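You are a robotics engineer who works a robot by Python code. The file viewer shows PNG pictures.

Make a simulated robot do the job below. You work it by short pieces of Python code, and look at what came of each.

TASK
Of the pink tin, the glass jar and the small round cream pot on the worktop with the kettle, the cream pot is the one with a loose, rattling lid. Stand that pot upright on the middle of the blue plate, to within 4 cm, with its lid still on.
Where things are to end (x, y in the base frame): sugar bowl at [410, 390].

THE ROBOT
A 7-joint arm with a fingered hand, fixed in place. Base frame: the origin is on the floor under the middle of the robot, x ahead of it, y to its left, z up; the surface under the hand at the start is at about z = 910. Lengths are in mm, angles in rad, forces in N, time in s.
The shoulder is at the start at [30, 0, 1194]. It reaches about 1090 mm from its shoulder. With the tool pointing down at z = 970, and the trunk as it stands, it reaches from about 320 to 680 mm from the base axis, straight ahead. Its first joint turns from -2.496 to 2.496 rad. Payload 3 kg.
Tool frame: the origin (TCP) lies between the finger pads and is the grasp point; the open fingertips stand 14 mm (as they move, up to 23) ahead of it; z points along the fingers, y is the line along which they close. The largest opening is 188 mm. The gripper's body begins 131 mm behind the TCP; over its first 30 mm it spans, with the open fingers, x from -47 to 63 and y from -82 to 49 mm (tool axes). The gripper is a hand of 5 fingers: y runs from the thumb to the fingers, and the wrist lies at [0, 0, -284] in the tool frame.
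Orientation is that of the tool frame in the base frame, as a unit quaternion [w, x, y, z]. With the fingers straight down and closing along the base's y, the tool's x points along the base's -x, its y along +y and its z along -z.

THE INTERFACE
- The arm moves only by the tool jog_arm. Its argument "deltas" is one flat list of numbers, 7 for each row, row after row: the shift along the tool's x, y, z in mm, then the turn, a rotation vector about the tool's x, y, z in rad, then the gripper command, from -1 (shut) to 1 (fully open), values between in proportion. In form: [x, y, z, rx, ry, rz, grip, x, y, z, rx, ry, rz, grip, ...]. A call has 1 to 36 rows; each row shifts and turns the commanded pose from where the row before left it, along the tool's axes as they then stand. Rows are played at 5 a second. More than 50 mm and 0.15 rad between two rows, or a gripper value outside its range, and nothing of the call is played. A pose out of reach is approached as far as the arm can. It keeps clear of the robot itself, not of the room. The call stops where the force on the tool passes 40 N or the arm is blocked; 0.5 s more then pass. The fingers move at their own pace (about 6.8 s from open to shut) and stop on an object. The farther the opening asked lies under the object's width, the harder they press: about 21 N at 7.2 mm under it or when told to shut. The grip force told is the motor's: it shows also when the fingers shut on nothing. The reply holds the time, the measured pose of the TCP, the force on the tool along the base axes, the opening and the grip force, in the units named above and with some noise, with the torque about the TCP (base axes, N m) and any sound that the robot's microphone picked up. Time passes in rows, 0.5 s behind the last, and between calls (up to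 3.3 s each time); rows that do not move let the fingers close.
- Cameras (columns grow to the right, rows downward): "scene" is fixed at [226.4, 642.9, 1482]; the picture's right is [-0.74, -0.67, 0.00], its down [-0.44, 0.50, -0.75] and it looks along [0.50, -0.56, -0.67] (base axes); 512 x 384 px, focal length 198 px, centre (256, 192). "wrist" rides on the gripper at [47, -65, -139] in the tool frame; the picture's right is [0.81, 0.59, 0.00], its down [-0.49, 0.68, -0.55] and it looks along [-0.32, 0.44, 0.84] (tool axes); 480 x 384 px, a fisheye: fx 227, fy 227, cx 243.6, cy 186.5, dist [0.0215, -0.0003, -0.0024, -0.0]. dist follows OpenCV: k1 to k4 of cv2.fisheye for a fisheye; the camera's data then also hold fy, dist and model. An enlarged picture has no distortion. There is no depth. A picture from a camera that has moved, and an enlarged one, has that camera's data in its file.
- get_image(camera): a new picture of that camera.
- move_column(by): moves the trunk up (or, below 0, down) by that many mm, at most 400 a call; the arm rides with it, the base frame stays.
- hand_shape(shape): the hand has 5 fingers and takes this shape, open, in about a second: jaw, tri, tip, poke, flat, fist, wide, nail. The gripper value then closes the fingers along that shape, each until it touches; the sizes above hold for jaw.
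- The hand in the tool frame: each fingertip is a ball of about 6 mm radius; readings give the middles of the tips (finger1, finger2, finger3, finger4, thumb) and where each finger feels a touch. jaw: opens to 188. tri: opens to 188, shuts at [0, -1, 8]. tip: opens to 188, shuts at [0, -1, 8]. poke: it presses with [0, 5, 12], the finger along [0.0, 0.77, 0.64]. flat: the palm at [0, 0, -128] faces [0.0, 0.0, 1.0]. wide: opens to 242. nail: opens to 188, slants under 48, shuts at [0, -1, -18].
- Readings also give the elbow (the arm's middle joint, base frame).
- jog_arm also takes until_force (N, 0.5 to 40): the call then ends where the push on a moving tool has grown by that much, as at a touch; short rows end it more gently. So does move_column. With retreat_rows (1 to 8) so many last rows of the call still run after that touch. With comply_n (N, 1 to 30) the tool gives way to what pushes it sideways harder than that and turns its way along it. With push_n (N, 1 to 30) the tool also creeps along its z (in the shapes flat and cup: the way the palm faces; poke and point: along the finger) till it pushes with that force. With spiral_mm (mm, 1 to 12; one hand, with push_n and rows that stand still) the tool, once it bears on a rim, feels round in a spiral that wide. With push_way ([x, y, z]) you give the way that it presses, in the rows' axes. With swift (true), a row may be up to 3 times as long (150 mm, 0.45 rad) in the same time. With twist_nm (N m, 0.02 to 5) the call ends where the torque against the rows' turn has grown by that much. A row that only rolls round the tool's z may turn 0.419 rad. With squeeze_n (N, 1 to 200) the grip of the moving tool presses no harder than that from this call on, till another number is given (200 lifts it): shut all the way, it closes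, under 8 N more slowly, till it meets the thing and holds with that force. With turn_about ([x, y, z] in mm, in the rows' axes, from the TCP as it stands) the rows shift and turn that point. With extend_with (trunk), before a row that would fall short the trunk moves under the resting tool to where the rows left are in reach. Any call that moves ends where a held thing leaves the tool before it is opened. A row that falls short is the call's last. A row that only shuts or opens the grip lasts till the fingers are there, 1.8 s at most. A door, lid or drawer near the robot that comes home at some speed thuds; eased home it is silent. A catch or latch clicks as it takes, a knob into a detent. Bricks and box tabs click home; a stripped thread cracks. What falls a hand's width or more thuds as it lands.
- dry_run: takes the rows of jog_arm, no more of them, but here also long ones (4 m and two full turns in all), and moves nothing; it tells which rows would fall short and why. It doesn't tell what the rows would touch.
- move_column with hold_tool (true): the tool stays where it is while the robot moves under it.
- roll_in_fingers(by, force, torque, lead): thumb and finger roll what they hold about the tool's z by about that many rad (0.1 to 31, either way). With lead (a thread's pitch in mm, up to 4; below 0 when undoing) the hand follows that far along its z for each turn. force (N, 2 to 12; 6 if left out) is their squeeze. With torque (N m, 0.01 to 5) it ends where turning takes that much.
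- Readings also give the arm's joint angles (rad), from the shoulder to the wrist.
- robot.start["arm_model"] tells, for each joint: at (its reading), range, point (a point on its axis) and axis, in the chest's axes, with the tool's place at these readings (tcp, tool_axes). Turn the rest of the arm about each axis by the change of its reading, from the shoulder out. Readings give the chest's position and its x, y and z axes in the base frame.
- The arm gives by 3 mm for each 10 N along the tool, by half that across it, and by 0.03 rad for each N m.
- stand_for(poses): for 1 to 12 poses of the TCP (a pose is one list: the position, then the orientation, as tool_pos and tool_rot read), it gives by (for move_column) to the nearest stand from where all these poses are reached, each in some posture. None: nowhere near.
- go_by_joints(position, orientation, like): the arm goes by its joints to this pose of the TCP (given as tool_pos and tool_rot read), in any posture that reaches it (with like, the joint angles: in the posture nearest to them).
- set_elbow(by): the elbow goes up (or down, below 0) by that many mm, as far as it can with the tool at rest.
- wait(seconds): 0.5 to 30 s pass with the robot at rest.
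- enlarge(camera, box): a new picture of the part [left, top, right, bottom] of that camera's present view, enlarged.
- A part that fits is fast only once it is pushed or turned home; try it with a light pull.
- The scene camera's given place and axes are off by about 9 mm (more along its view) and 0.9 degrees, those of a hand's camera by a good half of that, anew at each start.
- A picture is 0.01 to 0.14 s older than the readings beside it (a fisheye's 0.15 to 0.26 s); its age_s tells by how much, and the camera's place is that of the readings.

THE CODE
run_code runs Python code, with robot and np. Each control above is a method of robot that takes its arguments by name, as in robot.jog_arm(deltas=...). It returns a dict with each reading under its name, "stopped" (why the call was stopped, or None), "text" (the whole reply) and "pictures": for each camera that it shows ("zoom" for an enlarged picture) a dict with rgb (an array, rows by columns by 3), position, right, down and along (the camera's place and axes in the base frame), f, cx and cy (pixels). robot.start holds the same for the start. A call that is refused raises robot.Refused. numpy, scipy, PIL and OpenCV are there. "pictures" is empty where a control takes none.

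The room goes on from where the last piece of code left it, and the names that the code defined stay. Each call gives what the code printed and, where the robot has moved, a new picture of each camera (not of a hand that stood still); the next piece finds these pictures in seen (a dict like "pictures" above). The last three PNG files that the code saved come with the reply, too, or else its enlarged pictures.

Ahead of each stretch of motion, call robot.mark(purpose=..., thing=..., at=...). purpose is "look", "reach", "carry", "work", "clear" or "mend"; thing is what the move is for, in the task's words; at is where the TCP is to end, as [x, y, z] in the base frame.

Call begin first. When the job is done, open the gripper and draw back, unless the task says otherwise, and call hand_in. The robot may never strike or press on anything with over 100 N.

Request:
begin()

```text
The code runs in /workdir/runs/start0.
time: 0.0
tool_pos: [641.2, -35.1, 1211.7]
tool_rot: [0.0, 0.0, 1.0, -0.001]
force: [-0.2, 0.3, -0.3]
ft_torque: [-0.02, -0.01, 0.02]
width: 187.8
finger_force: 0.0
shape: jaw
fingertips: [[95.2, -31.1, 8.2], [59.1, 80.9, 8.2], [-59.4, 80.5, 7.8], [-95.2, -32.0, 7.9], [-0.7, -100.0, 7.7]]
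joint angles: [0.182, 0.422, -0.077, -0.047, 0.051, 0.686, -1.581]
elbow: [438.4, -33.0, 1495.9]
trunk travel left (down, up): [-303.0, 187.0]
chest position: [-0.1, 0.0, 1278.6]
chest axes: [[1.0, 0.0004, 0.0], [-0.0004, 1.0, 0.0], [0.0, 0.0, 1.0]]
at 0 s; pictures: scene, wrist
```

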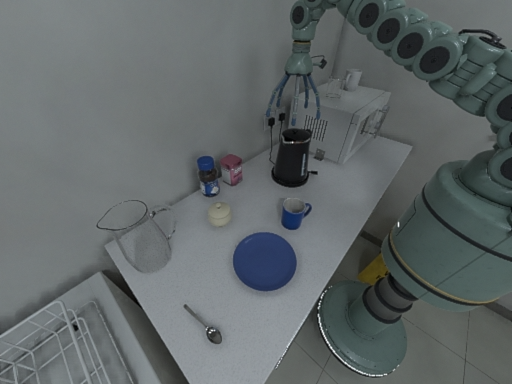

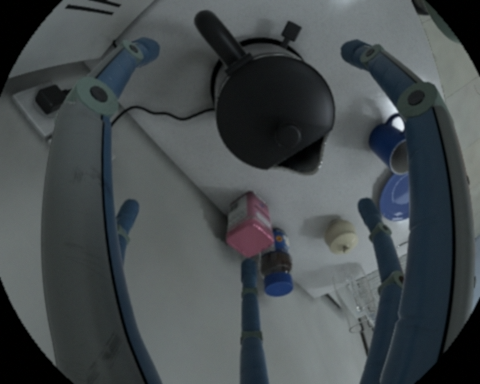

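```python
from PIL import Image
s=robot.start
print(s.keys())
print(s['arm_model'])
for k,v in s['pictures'].items():
    print(k,{a:b for a,b in v.items() if a!='rgb'})
z1=robot.enlarge(camera='scene',box=[188,186,252,242])
z2=robot.enlarge(camera='wrist',box=[305,200,380,270])
z3=robot.enlarge(camera='scene',box=[180,140,340,300])
for i,z in enumerate([z1,z2,z3]):
    p=z['pictures']['zoom']
    print({a:b for a,b in p.items() if a!='rgb'},p['rgb'].shape)
    Image.fromarray(p['rgb']).save(f'z{i}.png')
```

```text
dict_keys(['stopped', 'text', 'time', 'tool_pos', 'tool_rot', 'force', 'ft_torque', 'width', 'finger_force', 'shape', 'fingertips', 'joint angles', 'elbow', 'trunk travel left (down, up)', 'chest position', 'chest axes', 'pictures', 'arm_model'])
{'at': [0.18099, 0.42289, -0.07645, -0.04782, 0.05114, 0.68661, -1.58197], 'range': [[-2.46091, 2.46091], [-0.41888, 0.64577], [-0.62832, 0.62832], [-0.29671, 0.64577], [-2.86234, 2.86234], [-0.68068, 0.68068], [-3.00197, 3.00197]], 'point': [[30.0, 0.0, -85.0], [99.1, -12.6, 95.5], [213.6, -28.9, 131.5], [439.3, -32.8, 219.1], [492.8, -33.4, 247.6], [640.4, -35.0, 215.3], [640.4, -35.0, 155.3]], 'axis': [[0.0, 0.0, -1.0], [0.54, 2.951, 0.0], [0.5856, -0.1072, -1.9093], [0.1398, 3.9934, -0.1812], [0.8826, -0.0096, 0.4701], [0.0327, 2.9998, -0.0004], [0.0004, -0.0001, -1.0]], 'slides': [False, False, False, False, False, False, False], 'tcp': [640.5, -35.0, -68.5], 'tool_axes': [[-1.0, -0.0003, -0.0004], [-0.0003, 1.0, -0.0001], [0.0004, -0.0001, -1.0]]}
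scene {'position': array([ 226.4,  642.9, 1482. ]), 'right': array([-0.7447, -0.6674,  0.    ]), 'down': array([-0.4438,  0.4952, -0.7469]), 'along': array([ 0.4985, -0.5562, -0.665 ]), 'f': 198.1, 'cx': 256.0, 'cy': 192.0, 'age_s': 0.058}
wrist {'position': array([ 594.4,  -99.7, 1350.1]), 'right': array([-8.095e-01,  5.871e-01, -4.000e-04]), 'down': array([0.492 , 0.6788, 0.5452]), 'along': array([ 0.3203,  0.4412, -0.8384]), 'f': 227.0, 'cx': 243.6, 'cy': 186.5, 'fy': 227.0, 'dist': array([ 0.0215, -0.0003, -0.0024, -0.    ]), 'model': 'fisheye', 'age_s': 0.181}
{'position': array([ 226.4,  642.9, 1482. ]), 'right': array([-0.7447, -0.6674,  0.    ]), 'down': array([-0.4438,  0.4952, -0.7469]), 'along': array([ 0.4985, -0.5562, -0.665 ]), 'f': 1358.1, 'cx': 502.9, 'cy': 41.1, 'age_s': 0.058} (384, 512, 3)
{'position': array([ 594.4,  -99.7, 1350.1]), 'right': array([-8.095e-01,  5.871e-01, -4.000e-04]), 'down': array([0.492 , 0.6788, 0.5452]), 'along': array([ 0.3203,  0.4412, -0.8384]), 'f': 1097.5, 'cx': -304.3, 'cy': -33.7, 'age_s': 0.181} (480, 480, 3)
{'position': array([ 226.4,  642.9, 1482. ]), 'right': array([-0.7447, -0.6674,  0.    ]), 'down': array([-0.4438,  0.4952, -0.7469]), 'along': array([ 0.4985, -0.5562, -0.665 ]), 'f': 475.3, 'cx': 246.4, 'cy': 124.8, 'age_s': 0.058} (384, 512, 3)
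at 0 s; pictures: z0.png, z1.png, z2.png
```

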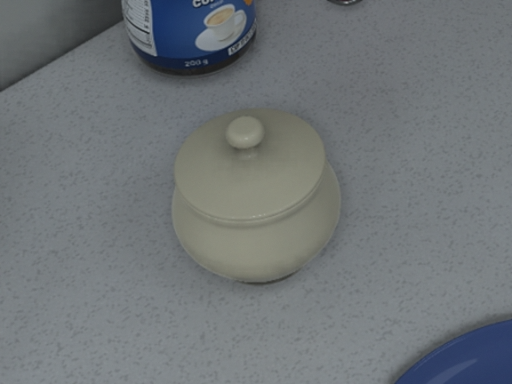

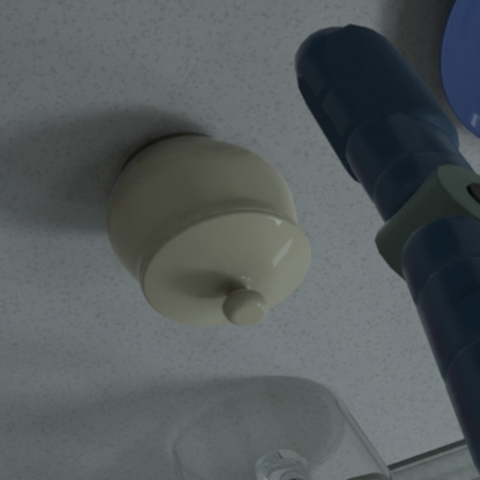

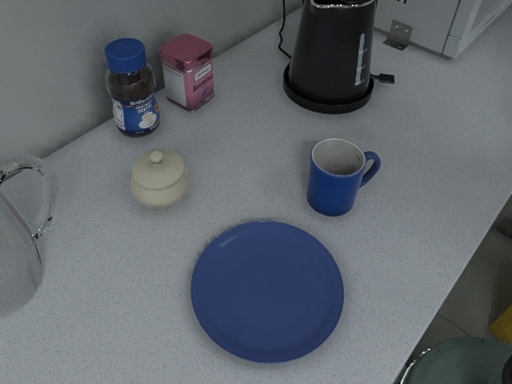

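```python
import cv2
from scipy.spatial.transform import Rotation as Rot
def ray(p,u,v):
    if p.get('model')=='fisheye':
        K=np.array([[p['f'],0,p['cx']],[0,p['fy'],p['cy']],[0,0,1]])
        x,y=cv2.fisheye.undistortPoints(np.array([[[u,v]]],float),K,np.array(p['dist'])).ravel()
    else:
        x=(u-p['cx'])/p['f'];y=(v-p['cy'])/p['f']
    d=x*np.array(p['right'])+y*np.array(p['down'])+np.array(p['along'])
    return np.array(p['position'],float),d/np.linalg.norm(d)
def onz(p,u,v,z):
    o,d=ray(p,u,v);return o+d*(z-o[2])/d[2]
def proj(p,X):
    X=np.atleast_2d(X)-np.array(p['position'])
    c=np.c_[X@p['right'],X@p['down'],X@p['along']]
    if p.get('model')=='fisheye':
        r=np.hypot(c[:,0],c[:,1]);th=np.arctan2(r,c[:,2]);k=p['dist']
        td=th*(1+k[0]*th**2+k[1]*th**4+k[2]*th**6+k[3]*th**8)
        return np.c_[p['cx']+p['f']*td*c[:,0]/r,p['cy']+p['fy']*td*c[:,1]/r]
    return np.c_[p['cx']+p['f']*c[:,0]/c[:,2],p['cy']+p['f']*c[:,1]/c[:,2]]
def tri(rs):
    A=np.zeros((3,3));b=np.zeros(3)
    for o,d in rs:
        M=np.eye(3)-np.outer(d,d);A+=M;b+=M@o
    X=np.linalg.solve(A,b)
    return X,[np.linalg.norm(np.cross(X-o,d)) for o,d in rs]
P1,P2,P3=[z['pictures']['zoom'] for z in (z1,z2,z3)]
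print('knob',tri([ray(P1,245,132),ray(P2,245,307)]))
print('lid centre',tri([ray(P1,250,164),ray(P2,227,268)]))
print('belly',tri([ray(P1,256,205),ray(P2,203,219)]))
def fitc(pts):
    pts=np.array(pts)[:,:2]
    A=np.c_[2*pts,np.ones(len(pts))];b=(pts**2).sum(1)
    s=np.linalg.lstsq(A,b,rcond=None)[0]
    r=np.sqrt(s[2]+s[0]**2+s[1]**2)
    return s[:2],r,np.std(np.linalg.norm(pts-s[:2],axis=1))
im=P3['rgb'].astype(int)
m=((im[...,2]-im[...,0])>30).astype(np.uint8)
n,l=cv2.connectedComponents(m);mm=(l==l[290,266]).astype(np.uint8)
cs=cv2.findContours(mm,cv2.RETR_EXTERNAL,cv2.CHAIN_APPROX_NONE)[0][0][:,0]
for z in (910,920,930,940):
    print(z,fitc([onz(P3,u,v,z) for u,v in cs]))
for nme,(u,v,z) in dict(mug=(331,199,910),mugtop=(338,156,1005),jar=(138,120,910),jartop=(125,50,1060),tin=(190,95,910),jug=(0,275,910)).items(): print(nme,onz(P3,u,v,z))
z4=robot.enlarge(camera='wrist',box=[345,105,430,235]);P4=z4['pictures']['zoom']
Image.fromarray(P4['rgb']).save('z0.png')
z5=robot.enlarge(camera='scene',box=[80,140,260,290]);P5=z5['pictures']['zoom']
Image.fromarray(P5['rgb']).save('z1.png')
z6=robot.enlarge(camera='scene',box=[230,0,370,140]);P6=z6['pictures']['zoom']
Image.fromarray(P6['rgb']).save('z2.png')
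```

```text
knob (array([ 629.07198057,  381.20763653, 1009.89219982]), [np.float64(0.20202032616924337), np.float64(0.20202032616910112)])
lid centre (array([628.60087067, 381.46011359, 987.3123884 ]), [np.float64(0.7734404497451616), np.float64(0.7734404497451274)])
belly (array([628.56433189, 381.60131774, 956.2728562 ]), [np.float64(1.5744712614062593), np.float64(1.5744712614062966)])
910 (array([426.00017409, 380.24535664]), np.float64(99.97250382996909), np.float64(0.6091176194355187))
920 (array([422.51066056, 384.83722103]), np.float64(98.22473278399191), np.float64(0.5984687100048276))
930 (array([419.02114702, 389.42908543]), np.float64(96.4769617380141), np.float64(0.5878198005741397))
940 (array([415.53163349, 394.02094982]), np.float64(94.72919069203378), np.float64(0.5771708911434495))
mug [443.50989848 205.49432355 910.        ]
mugtop [ 444.08024321  207.1269673  1005.        ]
jar [811.76857937 287.07158266 910.        ]
jartop [ 811.11981025  285.48926272 1060.        ]
tin [795.18096194 172.79390153 910.        ]
jug [698.91278395 608.79379975 910.        ]
at 0 s; pictures: z0.png, z1.png, z2.png
```

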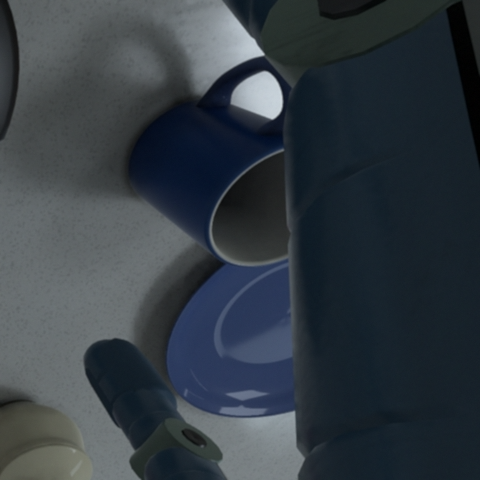

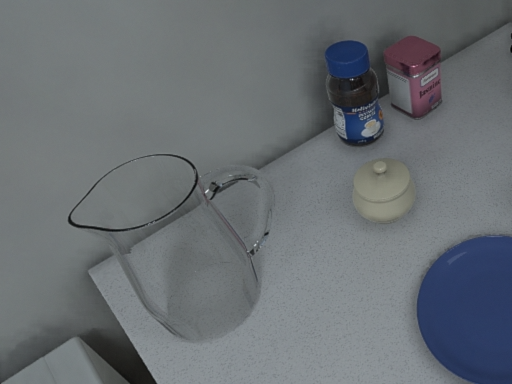

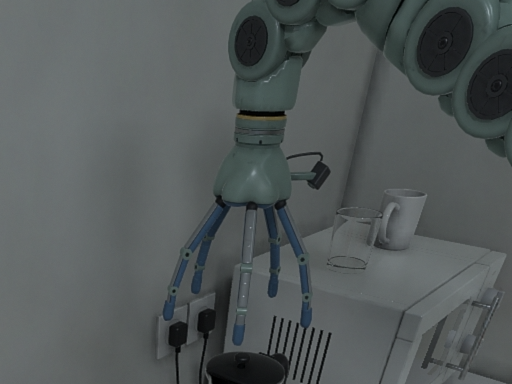

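```python
def Rdown(yaw): return Rot.from_euler('z',yaw)*Rot.from_quat([0,1,0,0])
def q_of(R): x,y,z,w=R.as_quat(); return [w,x,y,z]
def R_of(q): return Rot.from_quat([q[1],q[2],q[3],q[0]])
for yaw in (0,0.6):
    q=q_of(Rdown(yaw))
    for poses in ([[629,381,945]],[[629,381,1080],[629,381,945],[410,390,1010],[410,390,950],[410,390,1100]],[[641,-35,1212],[635,200,1200],[629,381,1080],[629,381,945],[410,390,1010],[410,390,950],[410,390,1100]]):
        r=robot.stand_for(poses=[p+q for p in poses]);print(yaw,r['text'])
print('jug handle',[onz(P5,272,200,z).round() for z in (980,1020,1060)])
print('jug base',onz(P5,212,296,910),'jug top',[onz(P5,140,192,z).round() for z in (1080,1110,1130)])
S0=s['pictures']['scene'];W0=s['pictures']['wrist']
print('kettle knob',tri([ray(P6,243,360),ray(W0,288,137)]))
print('jar top',tri([ray(P3,125,49),ray(W0,279,287)]))
print('tin top',tri([ray(P3,186,47),ray(W0,249,240)]))
for i,(P,b) in enumerate(((P1,(150,90,360,300)),(P2,(90,110,330,350)))):
    a=np.clip((P['rgb'][b[1]:b[3],b[0]:b[2]].astype(float)-30)*1.8,0,255).astype(np.uint8)
    Image.fromarray(a).resize((a.shape[1]*4,a.shape[0]*4),Image.BICUBIC).save(f'z{i}.png')
```

```text
0 by: None
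0 by: None
0 by: None
0.6 by: None
0.6 by: None
0.6 by: None
jug handle [array([713., 497., 980.]), array([ 674.,  509., 1020.]), array([ 635.,  520., 1060.])]
jug base [696.63394352 611.73562803 910.        ] jug top [array([ 729.,  613., 1080.]), array([ 692.,  615., 1110.]), array([ 667.,  617., 1130.])]
kettle knob (array([ 605.0565762 ,  -11.51028967, 1142.54874096]), [np.float64(0.4757219662277154), np.float64(0.47572196622776697)])
jar top (array([ 787.74495591,  300.28537676, 1080.31149058]), [np.float64(1.478646590620994), np.float64(1.478646590620496)])
tin top (array([ 783.99313388,  180.8371514 , 1028.3448335 ]), [np.float64(0.7247168555379001), np.float64(0.7247168555379823)])
at 0 s; pictures: scene, wrist, z0.png, z1.png
```

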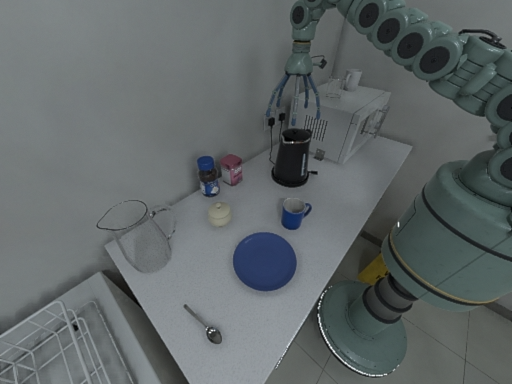

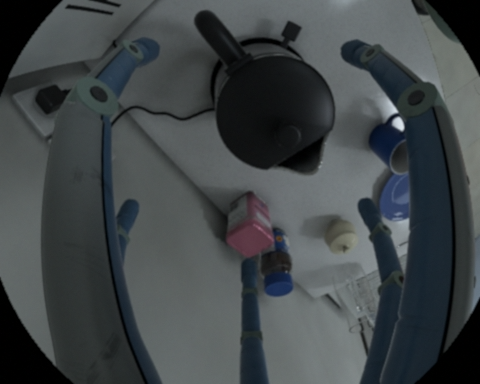

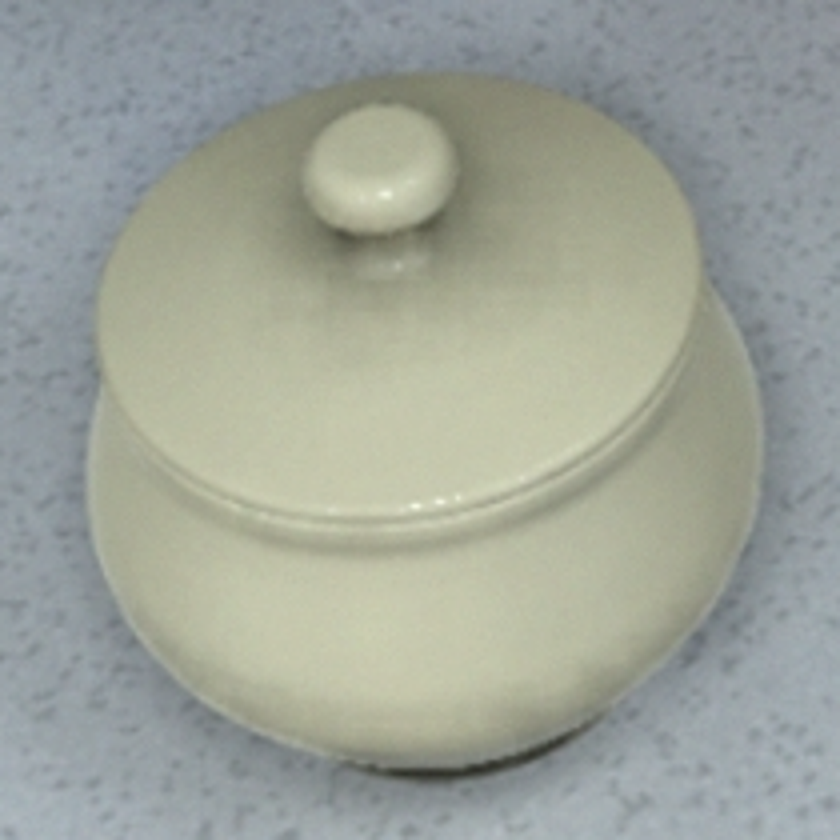

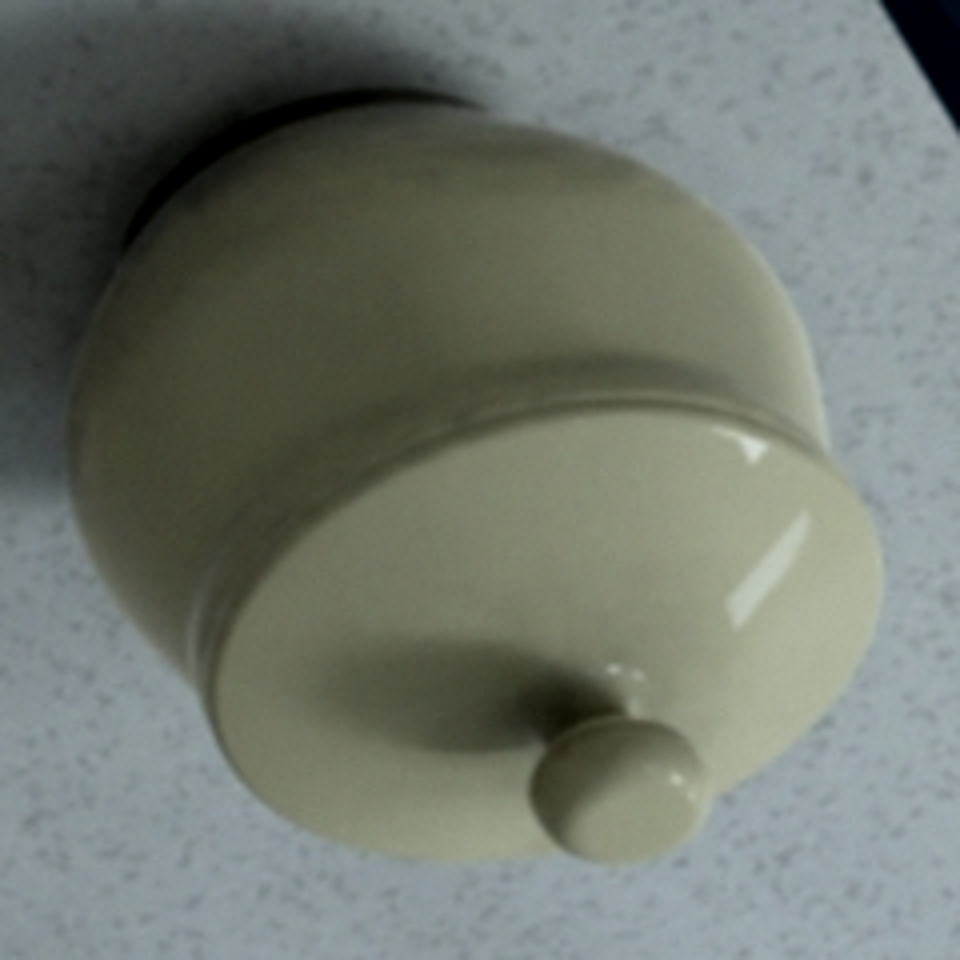

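```python
def Rlean(az,lean,roll=0):
    # tool z leans outward (toward azimuth az) by lean; roll about the tool's z
    return Rot.from_euler('z',az)*Rot.from_euler('y',-lean)*Rot.from_quat([0,1,0,0])*Rot.from_euler('z',roll)
azp=np.arctan2(381,629);azq=np.arctan2(390,410)
for lean in (0,0.1,0.2,0.3,0.45,0.6):
    out=[]
    for p,az in (([629,381,945],azp),([629,381,1000],azp),([629,381,1070],azp),([410,390,950],azq),([410,390,1080],azq)):
        r=robot.stand_for(poses=[p+q_of(Rlean(az,lean))]);out.append(r['text'])
    print(lean,out)
def rows_to(p0,R0,wps):
    rows=[]
    for p,R,g in wps:
        rows.append(list(R0.inv().apply(np.array(p,float)-p0))+list((R0.inv()*R).as_rotvec())+[g]);p0=np.array(p,float);R0=R
    return rows
flat=lambda rows:[float(x) for r in rows for x in r]
p0=np.array(s['tool_pos']);R0=R_of(s['tool_rot'])
print(robot.dry_run(deltas=flat(rows_to(p0,R0,[([635,200,1200],Rlean(.3,0),1),([629,381,1080],Rlean(azp,0),1),([629,381,945],Rlean(azp,0),1)])))['text'])
```

```text
0 ['by: None', 'by: None', 'by: None', 'by: 0.0', 'by: 0.0']
0.1 ['by: None', 'by: None', 'by: None', 'by: 0.0', 'by: 0.0']
0.2 ['by: 0.0', 'by: 0.0', 'by: 100.0', 'by: 0.0', 'by: 0.0']
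0.3 ['by: 0.0', 'by: 0.0', 'by: 0.0', 'by: 0.0', 'by: 0.0']
0.45 ['by: 0.0', 'by: 0.0', 'by: 0.0', 'by: 0.0', 'by: 0.0']
0.6 ['by: 0.0', 'by: 0.0', 'by: 0.0', 'by: 0.0', 'by: 0.0']
would fall short: row 1, 2, 3 (row 1: joint 6 at its end (1 is at the shoulder); short by 70.0 mm and 0.087 rad; no clear posture reaches the last pose from here; it does with the tool turned by [0.262, -0.07, 0.0] rad about the base axes; with extend_with the robot looks for a place from which the rows are in reach)
fingertips at the last pose, as now bent (base frame): [[563.0, 306.0, 937.0], [536.0, 420.0, 937.0], [637.0, 481.0, 937.0], [726.0, 404.0, 937.0], [680.0, 296.0, 937.0]]
at 0 s; pictures: scene, wrist
```

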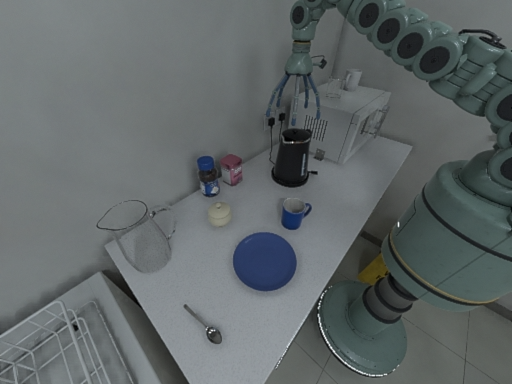

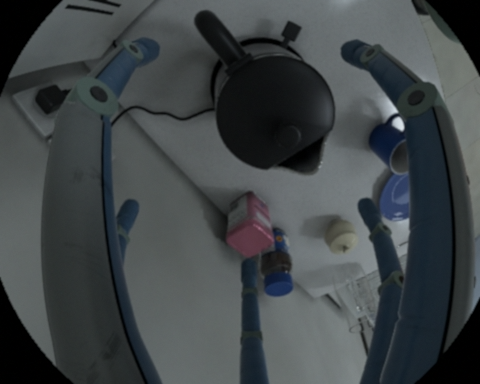

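```python
sil1=np.array([(104,375),(92,420),(86,470),(92,530),(115,590),(150,645),(200,695),(270,738),(340,762),(420,770),(500,757),(600,712),(660,668),(715,605),(750,535),(765,450),(755,380),(730,320),(702,275),(695,225),(660,160),(600,110),(530,80),(450,70),(370,77),(280,105),(200,150),(135,215),(102,280),(96,325)])/4+[150,90]
sil2=np.array([(200,690),(150,635),(105,565),(75,490),(66,420),(80,345),(125,255),(170,195),(240,142),(320,110),(400,100),(490,108),(580,133),(660,172),(740,235),(795,305),(820,380),(830,455),(868,510),(884,575),(872,650),(825,720),(770,765),(710,800),(550,853),(440,863),(340,845),(260,800),(215,740)])/4+[90,110]
ax=np.array([628.8,381.4]);th=np.linspace(0,2*np.pi,120)
def circ(c,r,z): return np.c_[c[0]+r*np.cos(th),c[1]+r*np.sin(th),np.full_like(th,z)]
def carve(P,sil,ax,z):
    c=sil.astype(np.float32)
    for r in np.arange(50,0,-.25):
        if all(cv2.pointPolygonTest(c,(float(u),float(v)),True)>=-0.5 for u,v in proj(P,circ(ax,r,z))): return r
for z in range(912,1000,4): print(z,carve(P1,sil1,ax,z),carve(P2,sil2,ax,z))
f1=np.array([(350,768),(400,776),(450,777),(520,762),(570,741),(605,713)])/4+[150,90]
f2=np.array([(125,240),(150,195),(200,148),(270,108),(340,90),(410,88),(480,103)])/4+[90,110]
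for z in (905,910,915,920,925): print(z,[np.linalg.norm(onz(P1,u,v,z)[:2]-ax).round(1) for u,v in f1],[np.linalg.norm(onz(P2,u,v,z)[:2]-ax).round(1) for u,v in f2])
for lean in (0.18,0.21,0.24,0.27):
    Rg=Rlean(azp,lean,.314);Rp=Rlean(azq,lean,.314)
    G=np.array([627,381,960.]);zz=Rg.apply([0,0,1])
    w=[([622,150,1205],Rlean(.24,lean*.6,.15),1),(G-130*zz,Rg,1),(G,Rg,1),(G+[0,0,30],Rg,1),(G+[-30,0,60],Rg,1),([410,390,1020],Rp,1),([410,390,960],Rp,1),(np.array([410,390,960])-150*Rp.apply([0,0,1]),Rp,1)]
    print(lean,robot.dry_run(deltas=flat(rows_to(p0,R0,w)))['text'])
```

```text
912 13.0 16.25
916 16.0 20.5
920 19.25 24.75
924 22.5 29.0
928 25.5 32.25
932 28.75 35.25
936 31.75 38.0
940 35.0 40.0
944 37.75 41.75
948 40.0 43.0
952 41.25 43.75
956 42.0 43.75
960 41.75 43.25
964 41.0 42.75
968 40.0 41.5
972 38.75 40.0
976 37.75 39.25
980 37.0 38.75
984 36.75 39.0
988 36.75 38.5
992 35.0 33.0
996 31.0 27.25
905 [np.float64(18.2), np.float64(13.4), np.float64(10.1), np.float64(9.6), np.float64(13.0), np.float64(16.7)] [np.float64(24.6), np.float64(19.7), np.float64(14.5), np.float64(12.4), np.float64(14.1), np.float64(18.4), np.float64(24.6)]
910 [np.float64(19.4), np.float64(15.8), np.float64(13.8), np.float64(13.4), np.float64(15.5), np.float64(17.9)] [np.float64(24.9), np.float64(21.7), np.float64(18.6), np.float64(17.7), np.float64(18.4), np.float64(20.6), np.float64(24.6)]
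915 [np.float64(21.2), np.float64(18.8), np.float64(17.6), np.float64(17.3), np.float64(18.6), np.float64(19.8)] [np.float64(26.2), np.float64(24.7), np.float64(23.2), np.float64(23.0), np.float64(23.1), np.float64(23.8), np.float64(25.8)]
920 [np.float64(23.7), np.float64(22.2), np.float64(21.5), np.float64(21.3), np.float64(22.0), np.float64(22.4)] [np.float64(28.6), np.float64(28.4), np.float64(28.1), np.float64(28.2), np.float64(28.0), np.float64(27.7), np.float64(27.9)]
925 [np.float64(26.6), np.float64(25.7), np.float64(25.5), np.float64(25.3), np.float64(25.6), np.float64(25.4)] [np.float64(31.7), np.float64(32.6), np.float64(33.1), np.float64(33.5), np.float64(33.0), np.float64(32.0), np.float64(30.9)]
0.18 every row is in reach
fingertips at the last pose, as now bent (base frame): [[320.0, 305.0, 1081.0], [303.0, 421.0, 1094.0], [408.0, 470.0, 1114.0], [489.0, 385.0, 1114.0], [434.0, 283.0, 1094.0]]
0.21 every row is in reach
fingertips at the last pose, as now bent (base frame): [[317.0, 302.0, 1078.0], [300.0, 418.0, 1092.0], [405.0, 467.0, 1116.0], [486.0, 382.0, 1116.0], [431.0, 280.0, 1092.0]]
0.24 every row is in reach
fingertips at the last pose, as now bent (base frame): [[314.0, 300.0, 1074.0], [297.0, 415.0, 1090.0], [401.0, 464.0, 1117.0], [482.0, 378.0, 1117.0], [429.0, 277.0, 1090.0]]
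0.27 every row is in reach
fingertips at the last pose, as now bent (base frame): [[312.0, 298.0, 1070.0], [294.0, 412.0, 1089.0], [398.0, 461.0, 1119.0], [479.0, 375.0, 1118.0], [426.0, 275.0, 1088.0]]
at 0 s; pictures: scene, wrist
```

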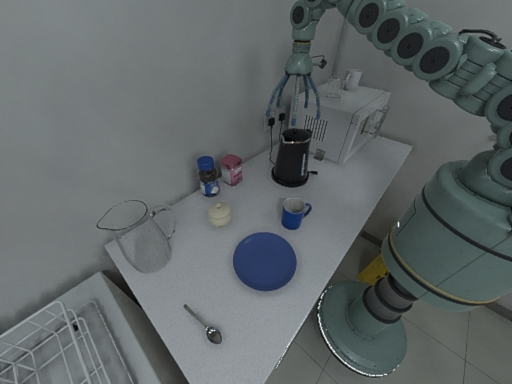

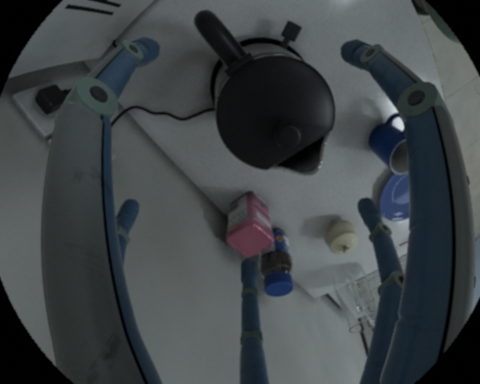

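```python
from scipy.spatial.transform import Slerp
from math import comb
def bez(C,t):
    C=np.array(C,float);n=len(C)-1
    return sum(comb(n,i)*t**i*(1-t)**(n-i)*C[i] for i in range(n+1))
def path(C,Ra,Rb,ga,gb,n,rf=lambda u:u):
    ts=np.linspace(0,1,400);pts=np.array([bez(C,t) for t in ts])
    L=np.r_[0,np.cumsum(np.linalg.norm(np.diff(pts,axis=0),axis=1))]
    sl=Slerp([0,1],Rot.concatenate([Ra,Rb]));w=[]
    for i in range(1,n+1):
        u=0.5-0.5*np.cos(np.pi*i/n)
        w.append((bez(C,np.interp(u*L[-1],L,ts)),sl(float(np.clip(rf(u),0,1))),ga+(gb-ga)*i/n))
    return w
lean=0.2
Rg=Rlean(azp,lean,.314);zz=Rg.apply([0,0,1])
B=np.array([628,381,950.])
pre=B-125*zz
w=path([p0,[615,170,1215],[590,345,1215],pre],R0,Rg,1,0.5,18)
rows=rows_to(p0,R0,w)
print(np.array([x[0] for x in w]).round(), max(np.linalg.norm(r[:3]) for r in rows))
d=robot.dry_run(deltas=flat(rows));print(d['text'])
if 'every row is in reach' in d['text']:
    robot.mark(purpose='reach',thing='cream pot',at=[float(x) for x in B-12*zz])
    r=robot.jog_arm(deltas=flat(rows));print(r['text'])
    cp,cR=pre,Rg
```

```text
[[ 641.  -32. 1212.]
 [ 639.  -21. 1212.]
 [ 637.   -4. 1212.]
 [ 634.   19. 1212.]
 [ 631.   48. 1213.]
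 [ 626.   81. 1212.]
 [ 622.  118. 1211.]
 [ 617.  157. 1209.]
 [ 612.  197. 1204.]
 [ 608.  237. 1196.]
 [ 604.  274. 1184.]
 [ 602.  307. 1168.]
 [ 601.  333. 1147.]
 [ 602.  350. 1124.]
 [ 604.  360. 1103.]
 [ 605.  365. 1086.]
 [ 606.  368. 1076.]
 [ 607.  368. 1073.]] 40.67083797998953
every row is in reach
fingertips at the last pose, as now bent (base frame): [[524.0, 318.0, 1045.0], [532.0, 435.0, 1059.0], [645.0, 461.0, 1081.0], [706.0, 360.0, 1081.0], [631.0, 272.0, 1058.0]]
time: 4.1
tool_pos: [604.8, 368.0, 1073.3]
tool_rot: [0.088, -0.112, 0.989, 0.043]
force: [-0.5, -0.1, -0.1]
ft_torque: [0.02, 0.02, -0.03]
width: 135.5
finger_force: 0.1
shape: jaw
fingertips: [[72.3, -23.4, 8.2], [44.6, 61.0, 6.7], [-45.2, 61.2, 7.3], [-72.9, -23.5, 7.3], [-0.6, -76.8, 6.8]]
joint angles: [-0.173, 0.452, -0.269, 0.045, 0.082, 0.459, -1.098]
elbow: [395.9, 205.2, 1425.8]
joints allow a turn about the tool's z of: [4.363, -1.92]
trunk travel left (down, up): [-303.0, 187.0]
chest position: [-0.1, 0.0, 1279.1]
chest axes: [[1.0, 0.0, 0.0], [0.0, 1.0, 0.0], [0.0, 0.0, 1.0]]
at 4 s; pictures: scene, wrist
```

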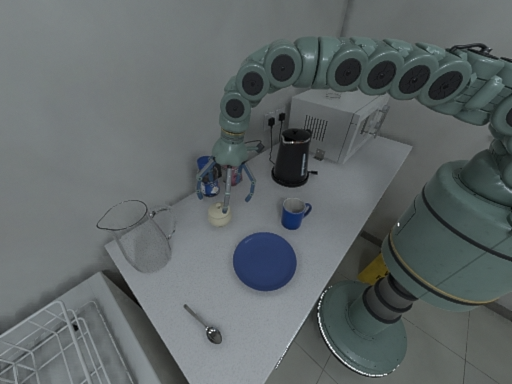

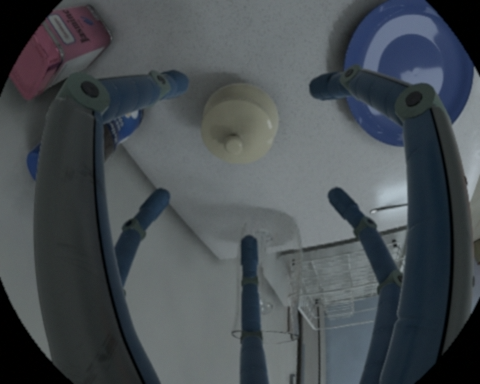

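```python
r1=r
W1=robot.get_image(camera='wrist')['pictures']['wrist']
P7=robot.enlarge(camera='wrist',box=[185,68,295,178])['pictures']['zoom']
P8=robot.enlarge(camera='scene',box=[170,135,290,235])['pictures']['zoom']
Rm=R_of(r['tool_rot']);tips=Rm.apply(r['fingertips'])+r['tool_pos'];print(tips)
def draw(P,pts,name,sc=2,gain=1.4):
    a=cv2.resize(np.clip(P['rgb']*gain,0,255).astype(np.uint8),None,fx=sc,fy=sc,interpolation=cv2.INTER_CUBIC)
    for u,v in proj(P,pts): cv2.circle(a,(int(round(u*sc)),int(round(v*sc))),2,(255,0,0),-1)
    Image.fromarray(a).save(name)
K=np.array([[629.07,381.2,1009.9]])
draw(W1,np.r_[tips,K],'z0.png');draw(P7,np.r_[K,circ(ax,37,987)[::3],circ(ax,43,954)[::3]],'z1.png');draw(P8,np.r_[tips,K],'z2.png')
print(proj(W1,tips)*2,proj(P8,tips)*2)
```

```text
[[ 542.14053354  330.66638207 1050.45088107]
 [ 549.13889377  418.40574672 1062.52261856]
 [ 635.34893358  437.87220477 1078.43883818]
 [ 681.32537185  361.53513494 1077.99286504]
 [ 624.08415869  294.2507673  1061.7236491 ]]
[[630.91783842 174.4030898 ]
 [665.17163088 390.80900257]
 [489.11116023 482.64602799]
 [315.23650085 390.40138359]
 [350.29100452 172.59845709]] [[645.77496558 505.67515129]
 [467.79840909 596.46242508]
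 [276.49868989 485.53290775]
 [359.31151197 345.70379022]
 [567.87420444 357.99867584]]
at 4 s; pictures: z0.png, z1.png, z2.png
```

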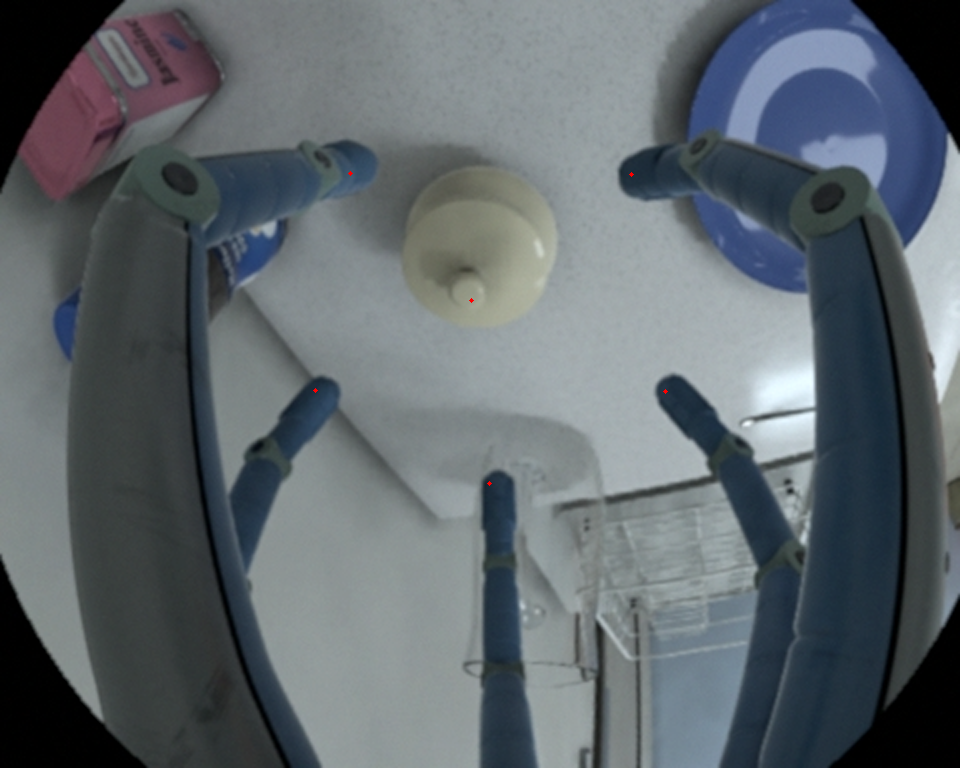

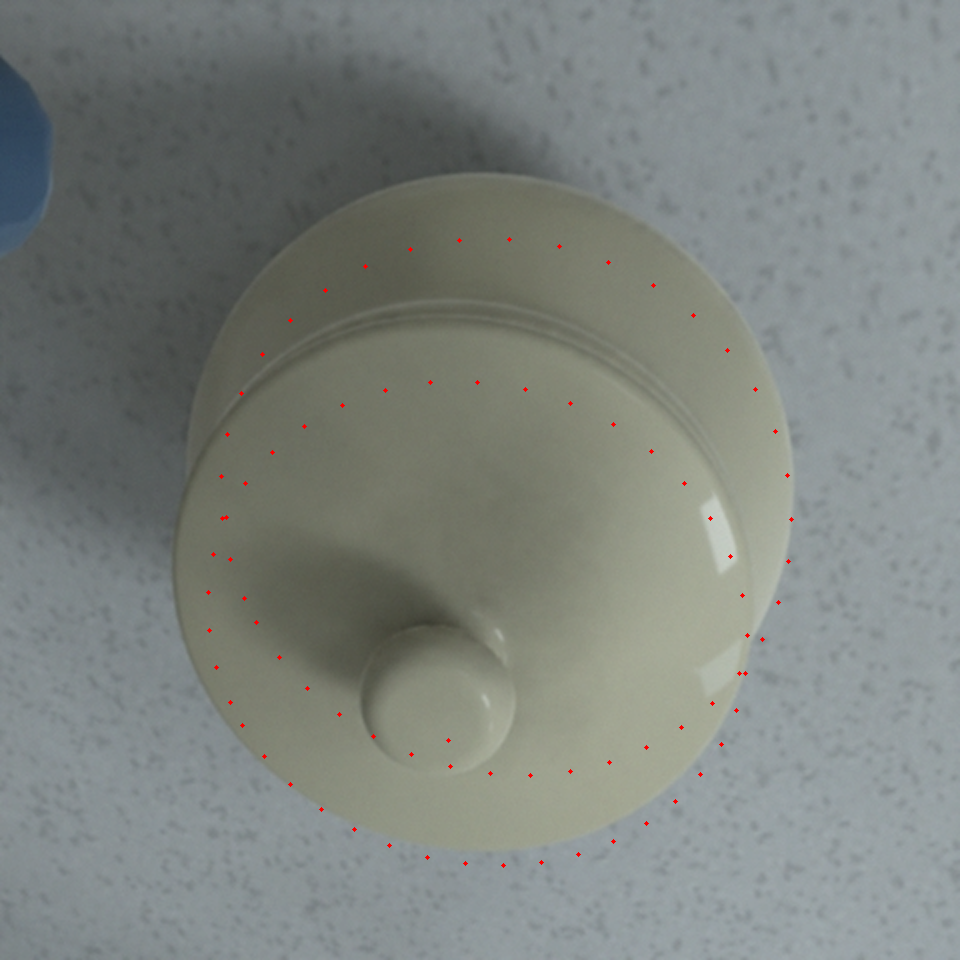

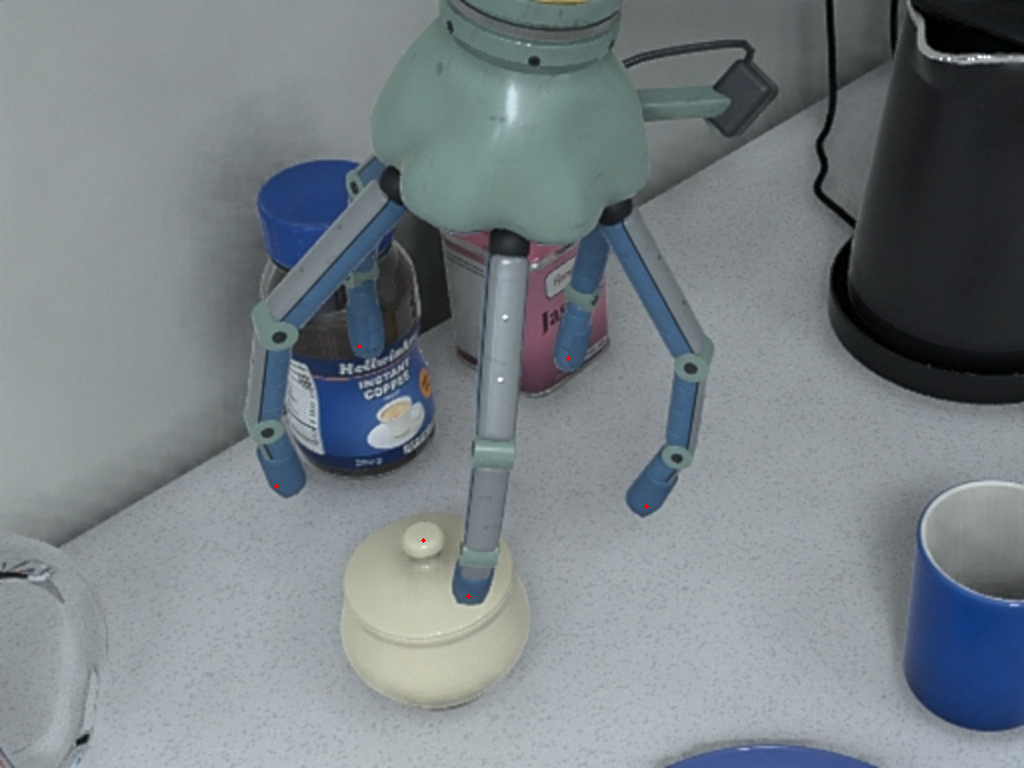

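```python
from scipy.optimize import least_squares
def adj(P,e):
    A=np.array([P['right'],P['down'],P['along']]).T
    A2=A@Rot.from_rotvec(e[3:]).as_matrix();Q=dict(P)
    Q['position']=np.array(P['position'])+A@e[:3];Q['right'],Q['down'],Q['along']=A2.T
    return Q
lid1=np.array([(695,225),(660,160),(600,110),(530,80),(450,70),(370,77),(280,105),(200,150),(135,215),(102,280),(96,325),(125,415),(215,493),(350,522),(500,500),(620,425),(685,330)])/4+[150,90]
lid2=np.array([(868,510),(884,575),(872,650),(825,720),(770,765),(550,853),(440,863),(340,845),(260,800),(213,700),(240,595),(330,500),(470,425),(620,401),(760,420)])/4+[90,110]
lid7=np.array([(173,570),(190,470),(255,385),(340,335),(440,318),(550,336),(650,395),(725,490),(752,600),(735,700),(660,795),(570,838),(480,852),(380,835),(280,775),(205,685)])/2
bel7=np.array([(190,430),(220,330),(300,235),(390,187),(480,172),(580,190),(680,248),(760,345),(794,480),(780,570)])/2
pl1=np.array([(690,120),(700,80),(725,38),(765,5),(697,205),(720,250),(760,282),(800,293),(912,240),(935,195),(946,150)])/2
tw=np.array([(638,174),(671,390),(498,485),(323,393),(355,163)])/2
tsx=np.array([(643,502),(471,588),(287,481),(368,343),(569,355)])/2
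def cres(P,pts,c,rad,z):
    X=np.array([onz(P,u,v,z) for u,v in pts]);return np.linalg.norm(X[:,:2]-c,axis=1)-rad
def res(x):
    es,ew=x[:6],x[6:12];c=x[12:14];zk,zl,rl=x[14:17];pc=x[17:19];pz,pr=x[19:21]
    e0=ew+x[21:27]
    o=[es[:3]/[5,5,8],es[3:]/.009,ew[:3]/3,ew[3:]/.005,x[21:24]/1,x[24:27]/.002]
    for P,e,k,l in ((P1,es,(245.3,132.3),lid1),(P2,e0,(244.8,307.5),lid2),(P7,ew,(219,349.5),lid7)):
        Q=adj(P,e);o+=[(proj(Q,np.r_[c,zk])[0]-k)/1.5,cres(Q,l,c,rl,zl)/.7]
    o+=[cres(adj(P3,es),cs[::25],pc,pr,pz)/1.5,cres(adj(W1,ew),pl1,pc,pr,pz)/2]
    o+=[(proj(adj(W1,ew),tips)-tw).ravel()/2.5,(proj(adj(P8,es),tips)-tsx).ravel()/2.5]
    return np.concatenate(o)
x0=np.r_[np.zeros(12),628,380,1008,986,38,415,388,930,97,np.zeros(6)]
f=least_squares(res,x0,x_scale=np.r_[[1,1,1,.002,.002,.002]*2,np.ones(9),[1,1,1,.002,.002,.002]]);x=f.x
np.set_printoptions(suppress=True,precision=3);print(f.cost,x)
es,ew=x[:6],x[6:12];c=x[12:14];e0=ew+x[21:27]
for z in range(936,972,4): print(z,carve(adj(P1,es),sil1,c,z),carve(adj(P2,e0),sil2,c,z),cres(adj(P7,ew),bel7,c,0,z).round(1))
for z in (905,910,915,920,925): print(z,cres(adj(P1,es),f1,c,0,z).round(1),cres(adj(P2,e0),f2,c,0,z).round(1))
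```

```text
30.092793587295976 [   3.723   -3.346  -23.166   -0.004   -0.001   -0.012   -1.681    0.582
    7.021    0.005   -0.004    0.001  633.639  379.462 1002.024  980.203
   39.505  407.668  391.747  933.875   98.77    -0.027   -0.334    0.076
    0.001   -0.      -0.   ]
936 41.75 41.5 [48.5 46.4 44.5 43.8 43.6 43.2 43.  43.7 45.2 46.6]
940 43.25 42.75 [47.5 46.1 45.  44.7 44.7 44.4 44.1 44.4 45.  45.9]
944 44.0 43.5 [46.5 45.8 45.4 45.6 45.9 45.7 45.2 45.1 45.  45.2]
948 44.25 43.75 [45.7 45.7 46.  46.6 47.  46.9 46.4 45.8 45.  44.6]
952 43.75 43.25 [44.9 45.6 46.6 47.6 48.2 48.1 47.5 46.6 45.1 44.1]
956 42.75 42.5 [44.2 45.6 47.2 48.6 49.4 49.4 48.7 47.5 45.3 43.7]
960 41.5 41.5 [43.6 45.6 47.9 49.6 50.5 50.6 49.8 48.3 45.5 43.3]
964 40.25 40.0 [43.1 45.8 48.7 50.6 51.7 51.9 51.  49.2 45.9 43.1]
968 39.5 39.0 [42.7 46.  49.4 51.7 52.9 53.1 52.2 50.2 46.3 43. ]
905 [23.5 21.7 21.  20.9 22.  22.9] [25.3 23.1 21.  20.5 20.8 22.3 25.1]
910 [26.2 25.2 24.9 24.8 25.5 25.6] [27.3 26.5 25.7 25.7 25.6 25.8 26.8]
915 [29.3 28.9 28.9 28.8 29.1 28.7] [30.  30.4 30.6 30.9 30.5 29.9 29.4]
920 [32.6 32.6 32.9 32.8 32.8 32. ] [33.4 34.7 35.6 36.1 35.5 34.3 32.7]
925 [36.1 36.4 36.9 36.7 36.5 35.4] [37.3 39.3 40.6 41.3 40.6 38.9 36.5]
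at 4 s; pictures: none, as the robot has not moved
```

```python
B=np.array([632.5,379.5,942.]);G=B-7.5*zz
w=path([cp,G],cR,Rg,0.5,0.35,9)
rows=rows_to(cp,cR,w)
d=robot.dry_run(deltas=flat(rows));print(d['text'])
if 'every row is in reach' in d['text']:
    robot.mark(purpose='reach',thing='cream pot',at=[float(x) for x in G])
    r=robot.jog_arm(deltas=flat(rows));print(r['text']);cp=G
    tips=R_of(r['tool_rot']).apply(r['fingertips'])+r['tool_pos'];print(G,tips,tips.mean(0))
    P9=robot.enlarge(camera='scene',box=[180,170,264,240])['pictures']['zoom']
    W2=robot.get_image(camera='wrist')['pictures']['wrist']
    draw(adj(P9,es),tips,'z0.png');draw(adj(W2,ew),np.r_[tips,circ(c,39.5,980)[::3],circ(c,45,945)[::3]],'z1.png')
```

```text
every row is in reach
fingertips at the last pose, as now bent (base frame): [[569.0, 341.0, 926.0], [575.0, 429.0, 938.0], [661.0, 449.0, 955.0], [706.0, 372.0, 955.0], [650.0, 305.0, 938.0]]
time: 6.4
tool_pos: [630.2, 378.0, 949.0]
tool_rot: [0.088, -0.114, 0.989, 0.045]
force: [0.4, -0.8, -0.1]
ft_torque: [0.04, 0.04, -0.03]
width: 126.6
finger_force: 0.0
shape: jaw
fingertips: [[65.8, -22.1, 8.5], [41.1, 56.2, 8.0], [-40.5, 55.8, 8.1], [-65.6, -22.0, 8.3], [0.1, -69.5, 7.5]]
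joint angles: [-0.387, 0.579, -0.12, -0.038, -0.052, 0.454, -1.171]
elbow: [416.0, 227.5, 1303.6]
joints allow a turn about the tool's z of: [4.189, -1.745]
trunk travel left (down, up): [-303.0, 187.0]
chest position: [-0.3, 0.3, 1274.6]
chest axes: [[1.0, 0.0001, 0.0], [-0.0001, 1.0, 0.0001], [0.0, -0.0001, 1.0]]
[631.226 378.728 949.35 ] [[573.672 343.186 927.026]
 [579.006 424.451 937.458]
 [657.334 441.812 952.36 ]
 [699.57  371.825 951.428]
 [647.539 311.382 936.84 ]] [631.424 378.531 941.023]
at 6 s; pictures: scene, wrist, z0.png, z1.png
```

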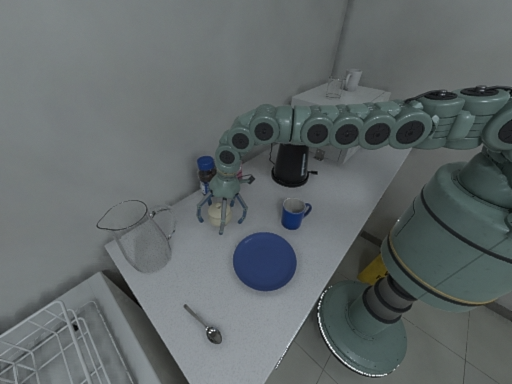

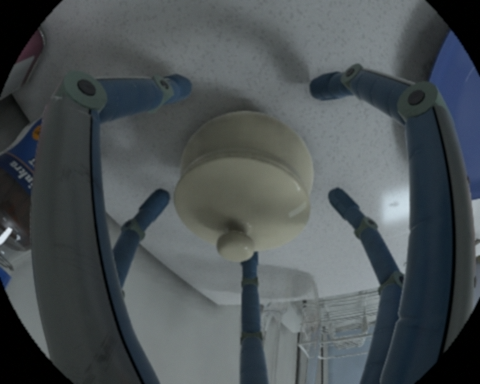

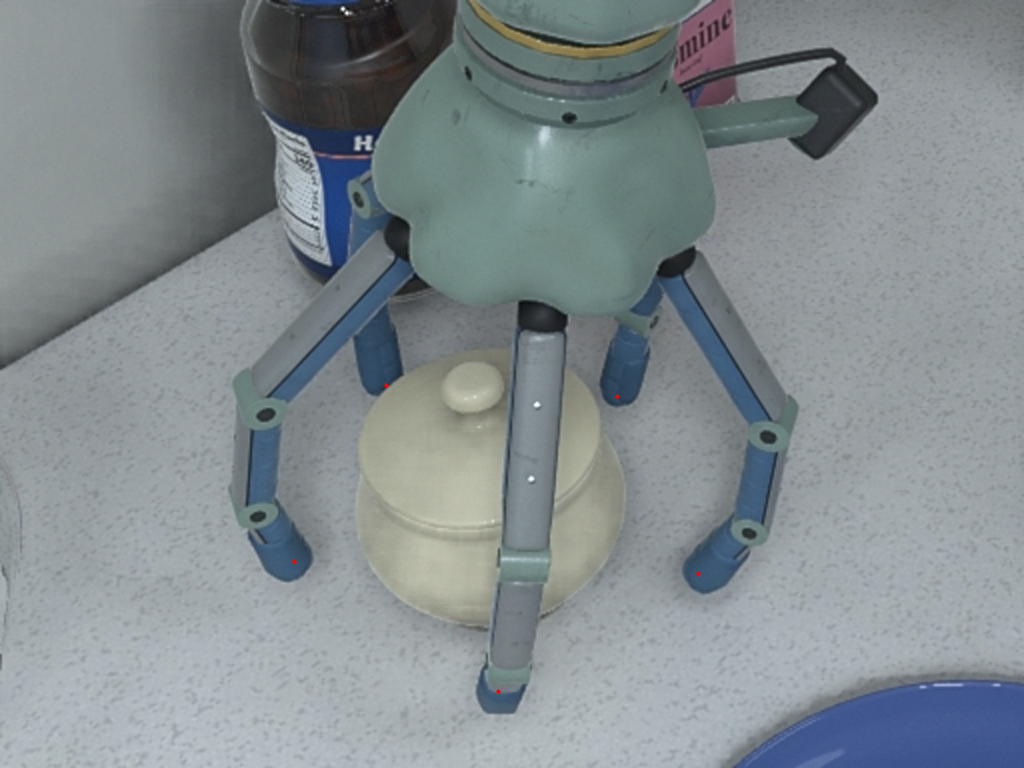

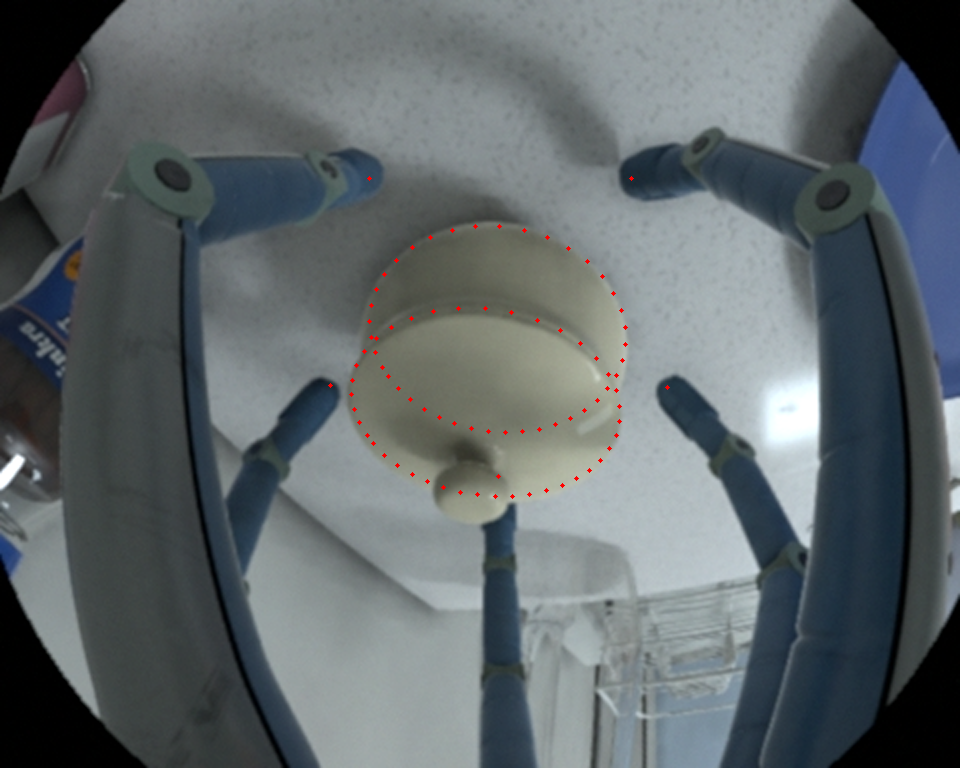

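```python
r=robot.jog_arm(deltas=[0,0,0,0,0,0,-1]*3,squeeze_n=15);print(r['text'])
tips=R_of(r['tool_rot']).apply(r['fingertips'])+r['tool_pos'];print(tips,tips.mean(0))
P9=robot.enlarge(camera='scene',box=[180,170,264,240])['pictures']['zoom']
W3=robot.get_image(camera='wrist')['pictures']['wrist']
draw(adj(P9,es),tips,'z0.png');draw(adj(W3,ew),np.r_[tips,circ(c,39.5,980)[::3],circ(c,45,945)[::3]],'z1.png')
```

```text
time: 9.3
tool_pos: [632.0, 378.9, 948.2]
tool_rot: [0.09, -0.113, 0.989, 0.044]
force: [-0.2, 0.3, 0.5]
mean force: [0.0, 0.12, 0.0]
ft_torque: [0.05, -0.03, 0.01]
width: 79.9
finger_force: 15.1
shape: jaw
fingertips: [[39.9, -13.0, 7.2], [25.8, 35.9, 7.3], [-28.9, 39.6, 7.1], [-46.8, -15.3, 7.4], [-0.8, -44.8, 6.8]]
touch: [[37.5, -12.2, 5.7], [24.3, 34.5, 5.5], [-28.0, 37.0, 8.4], [-44.1, -14.6, 8.5], [-0.6, -41.9, 5.9]]
joint angles: [-0.386, 0.579, -0.122, -0.037, -0.052, 0.452, -1.171]
elbow: [416.0, 227.5, 1303.6]
joints allow a turn about the tool's z of: [4.189, -1.745]
trunk travel left (down, up): [-298.0, 192.0]
chest position: [-0.2, 0.5, 1274.8]
chest axes: [[1.0, 0.0, -0.0001], [0.0, 1.0, 0.0], [0.0001, 0.0, 1.0]]
[[597.979 358.46  932.785]
 [600.201 408.971 938.593]
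 [651.731 424.323 949.308]
 [681.629 374.924 948.718]
 [644.267 336.318 938.702]] [635.161 380.599 941.621]
at 9 s; pictures: scene, wrist, z0.png, z1.png
```

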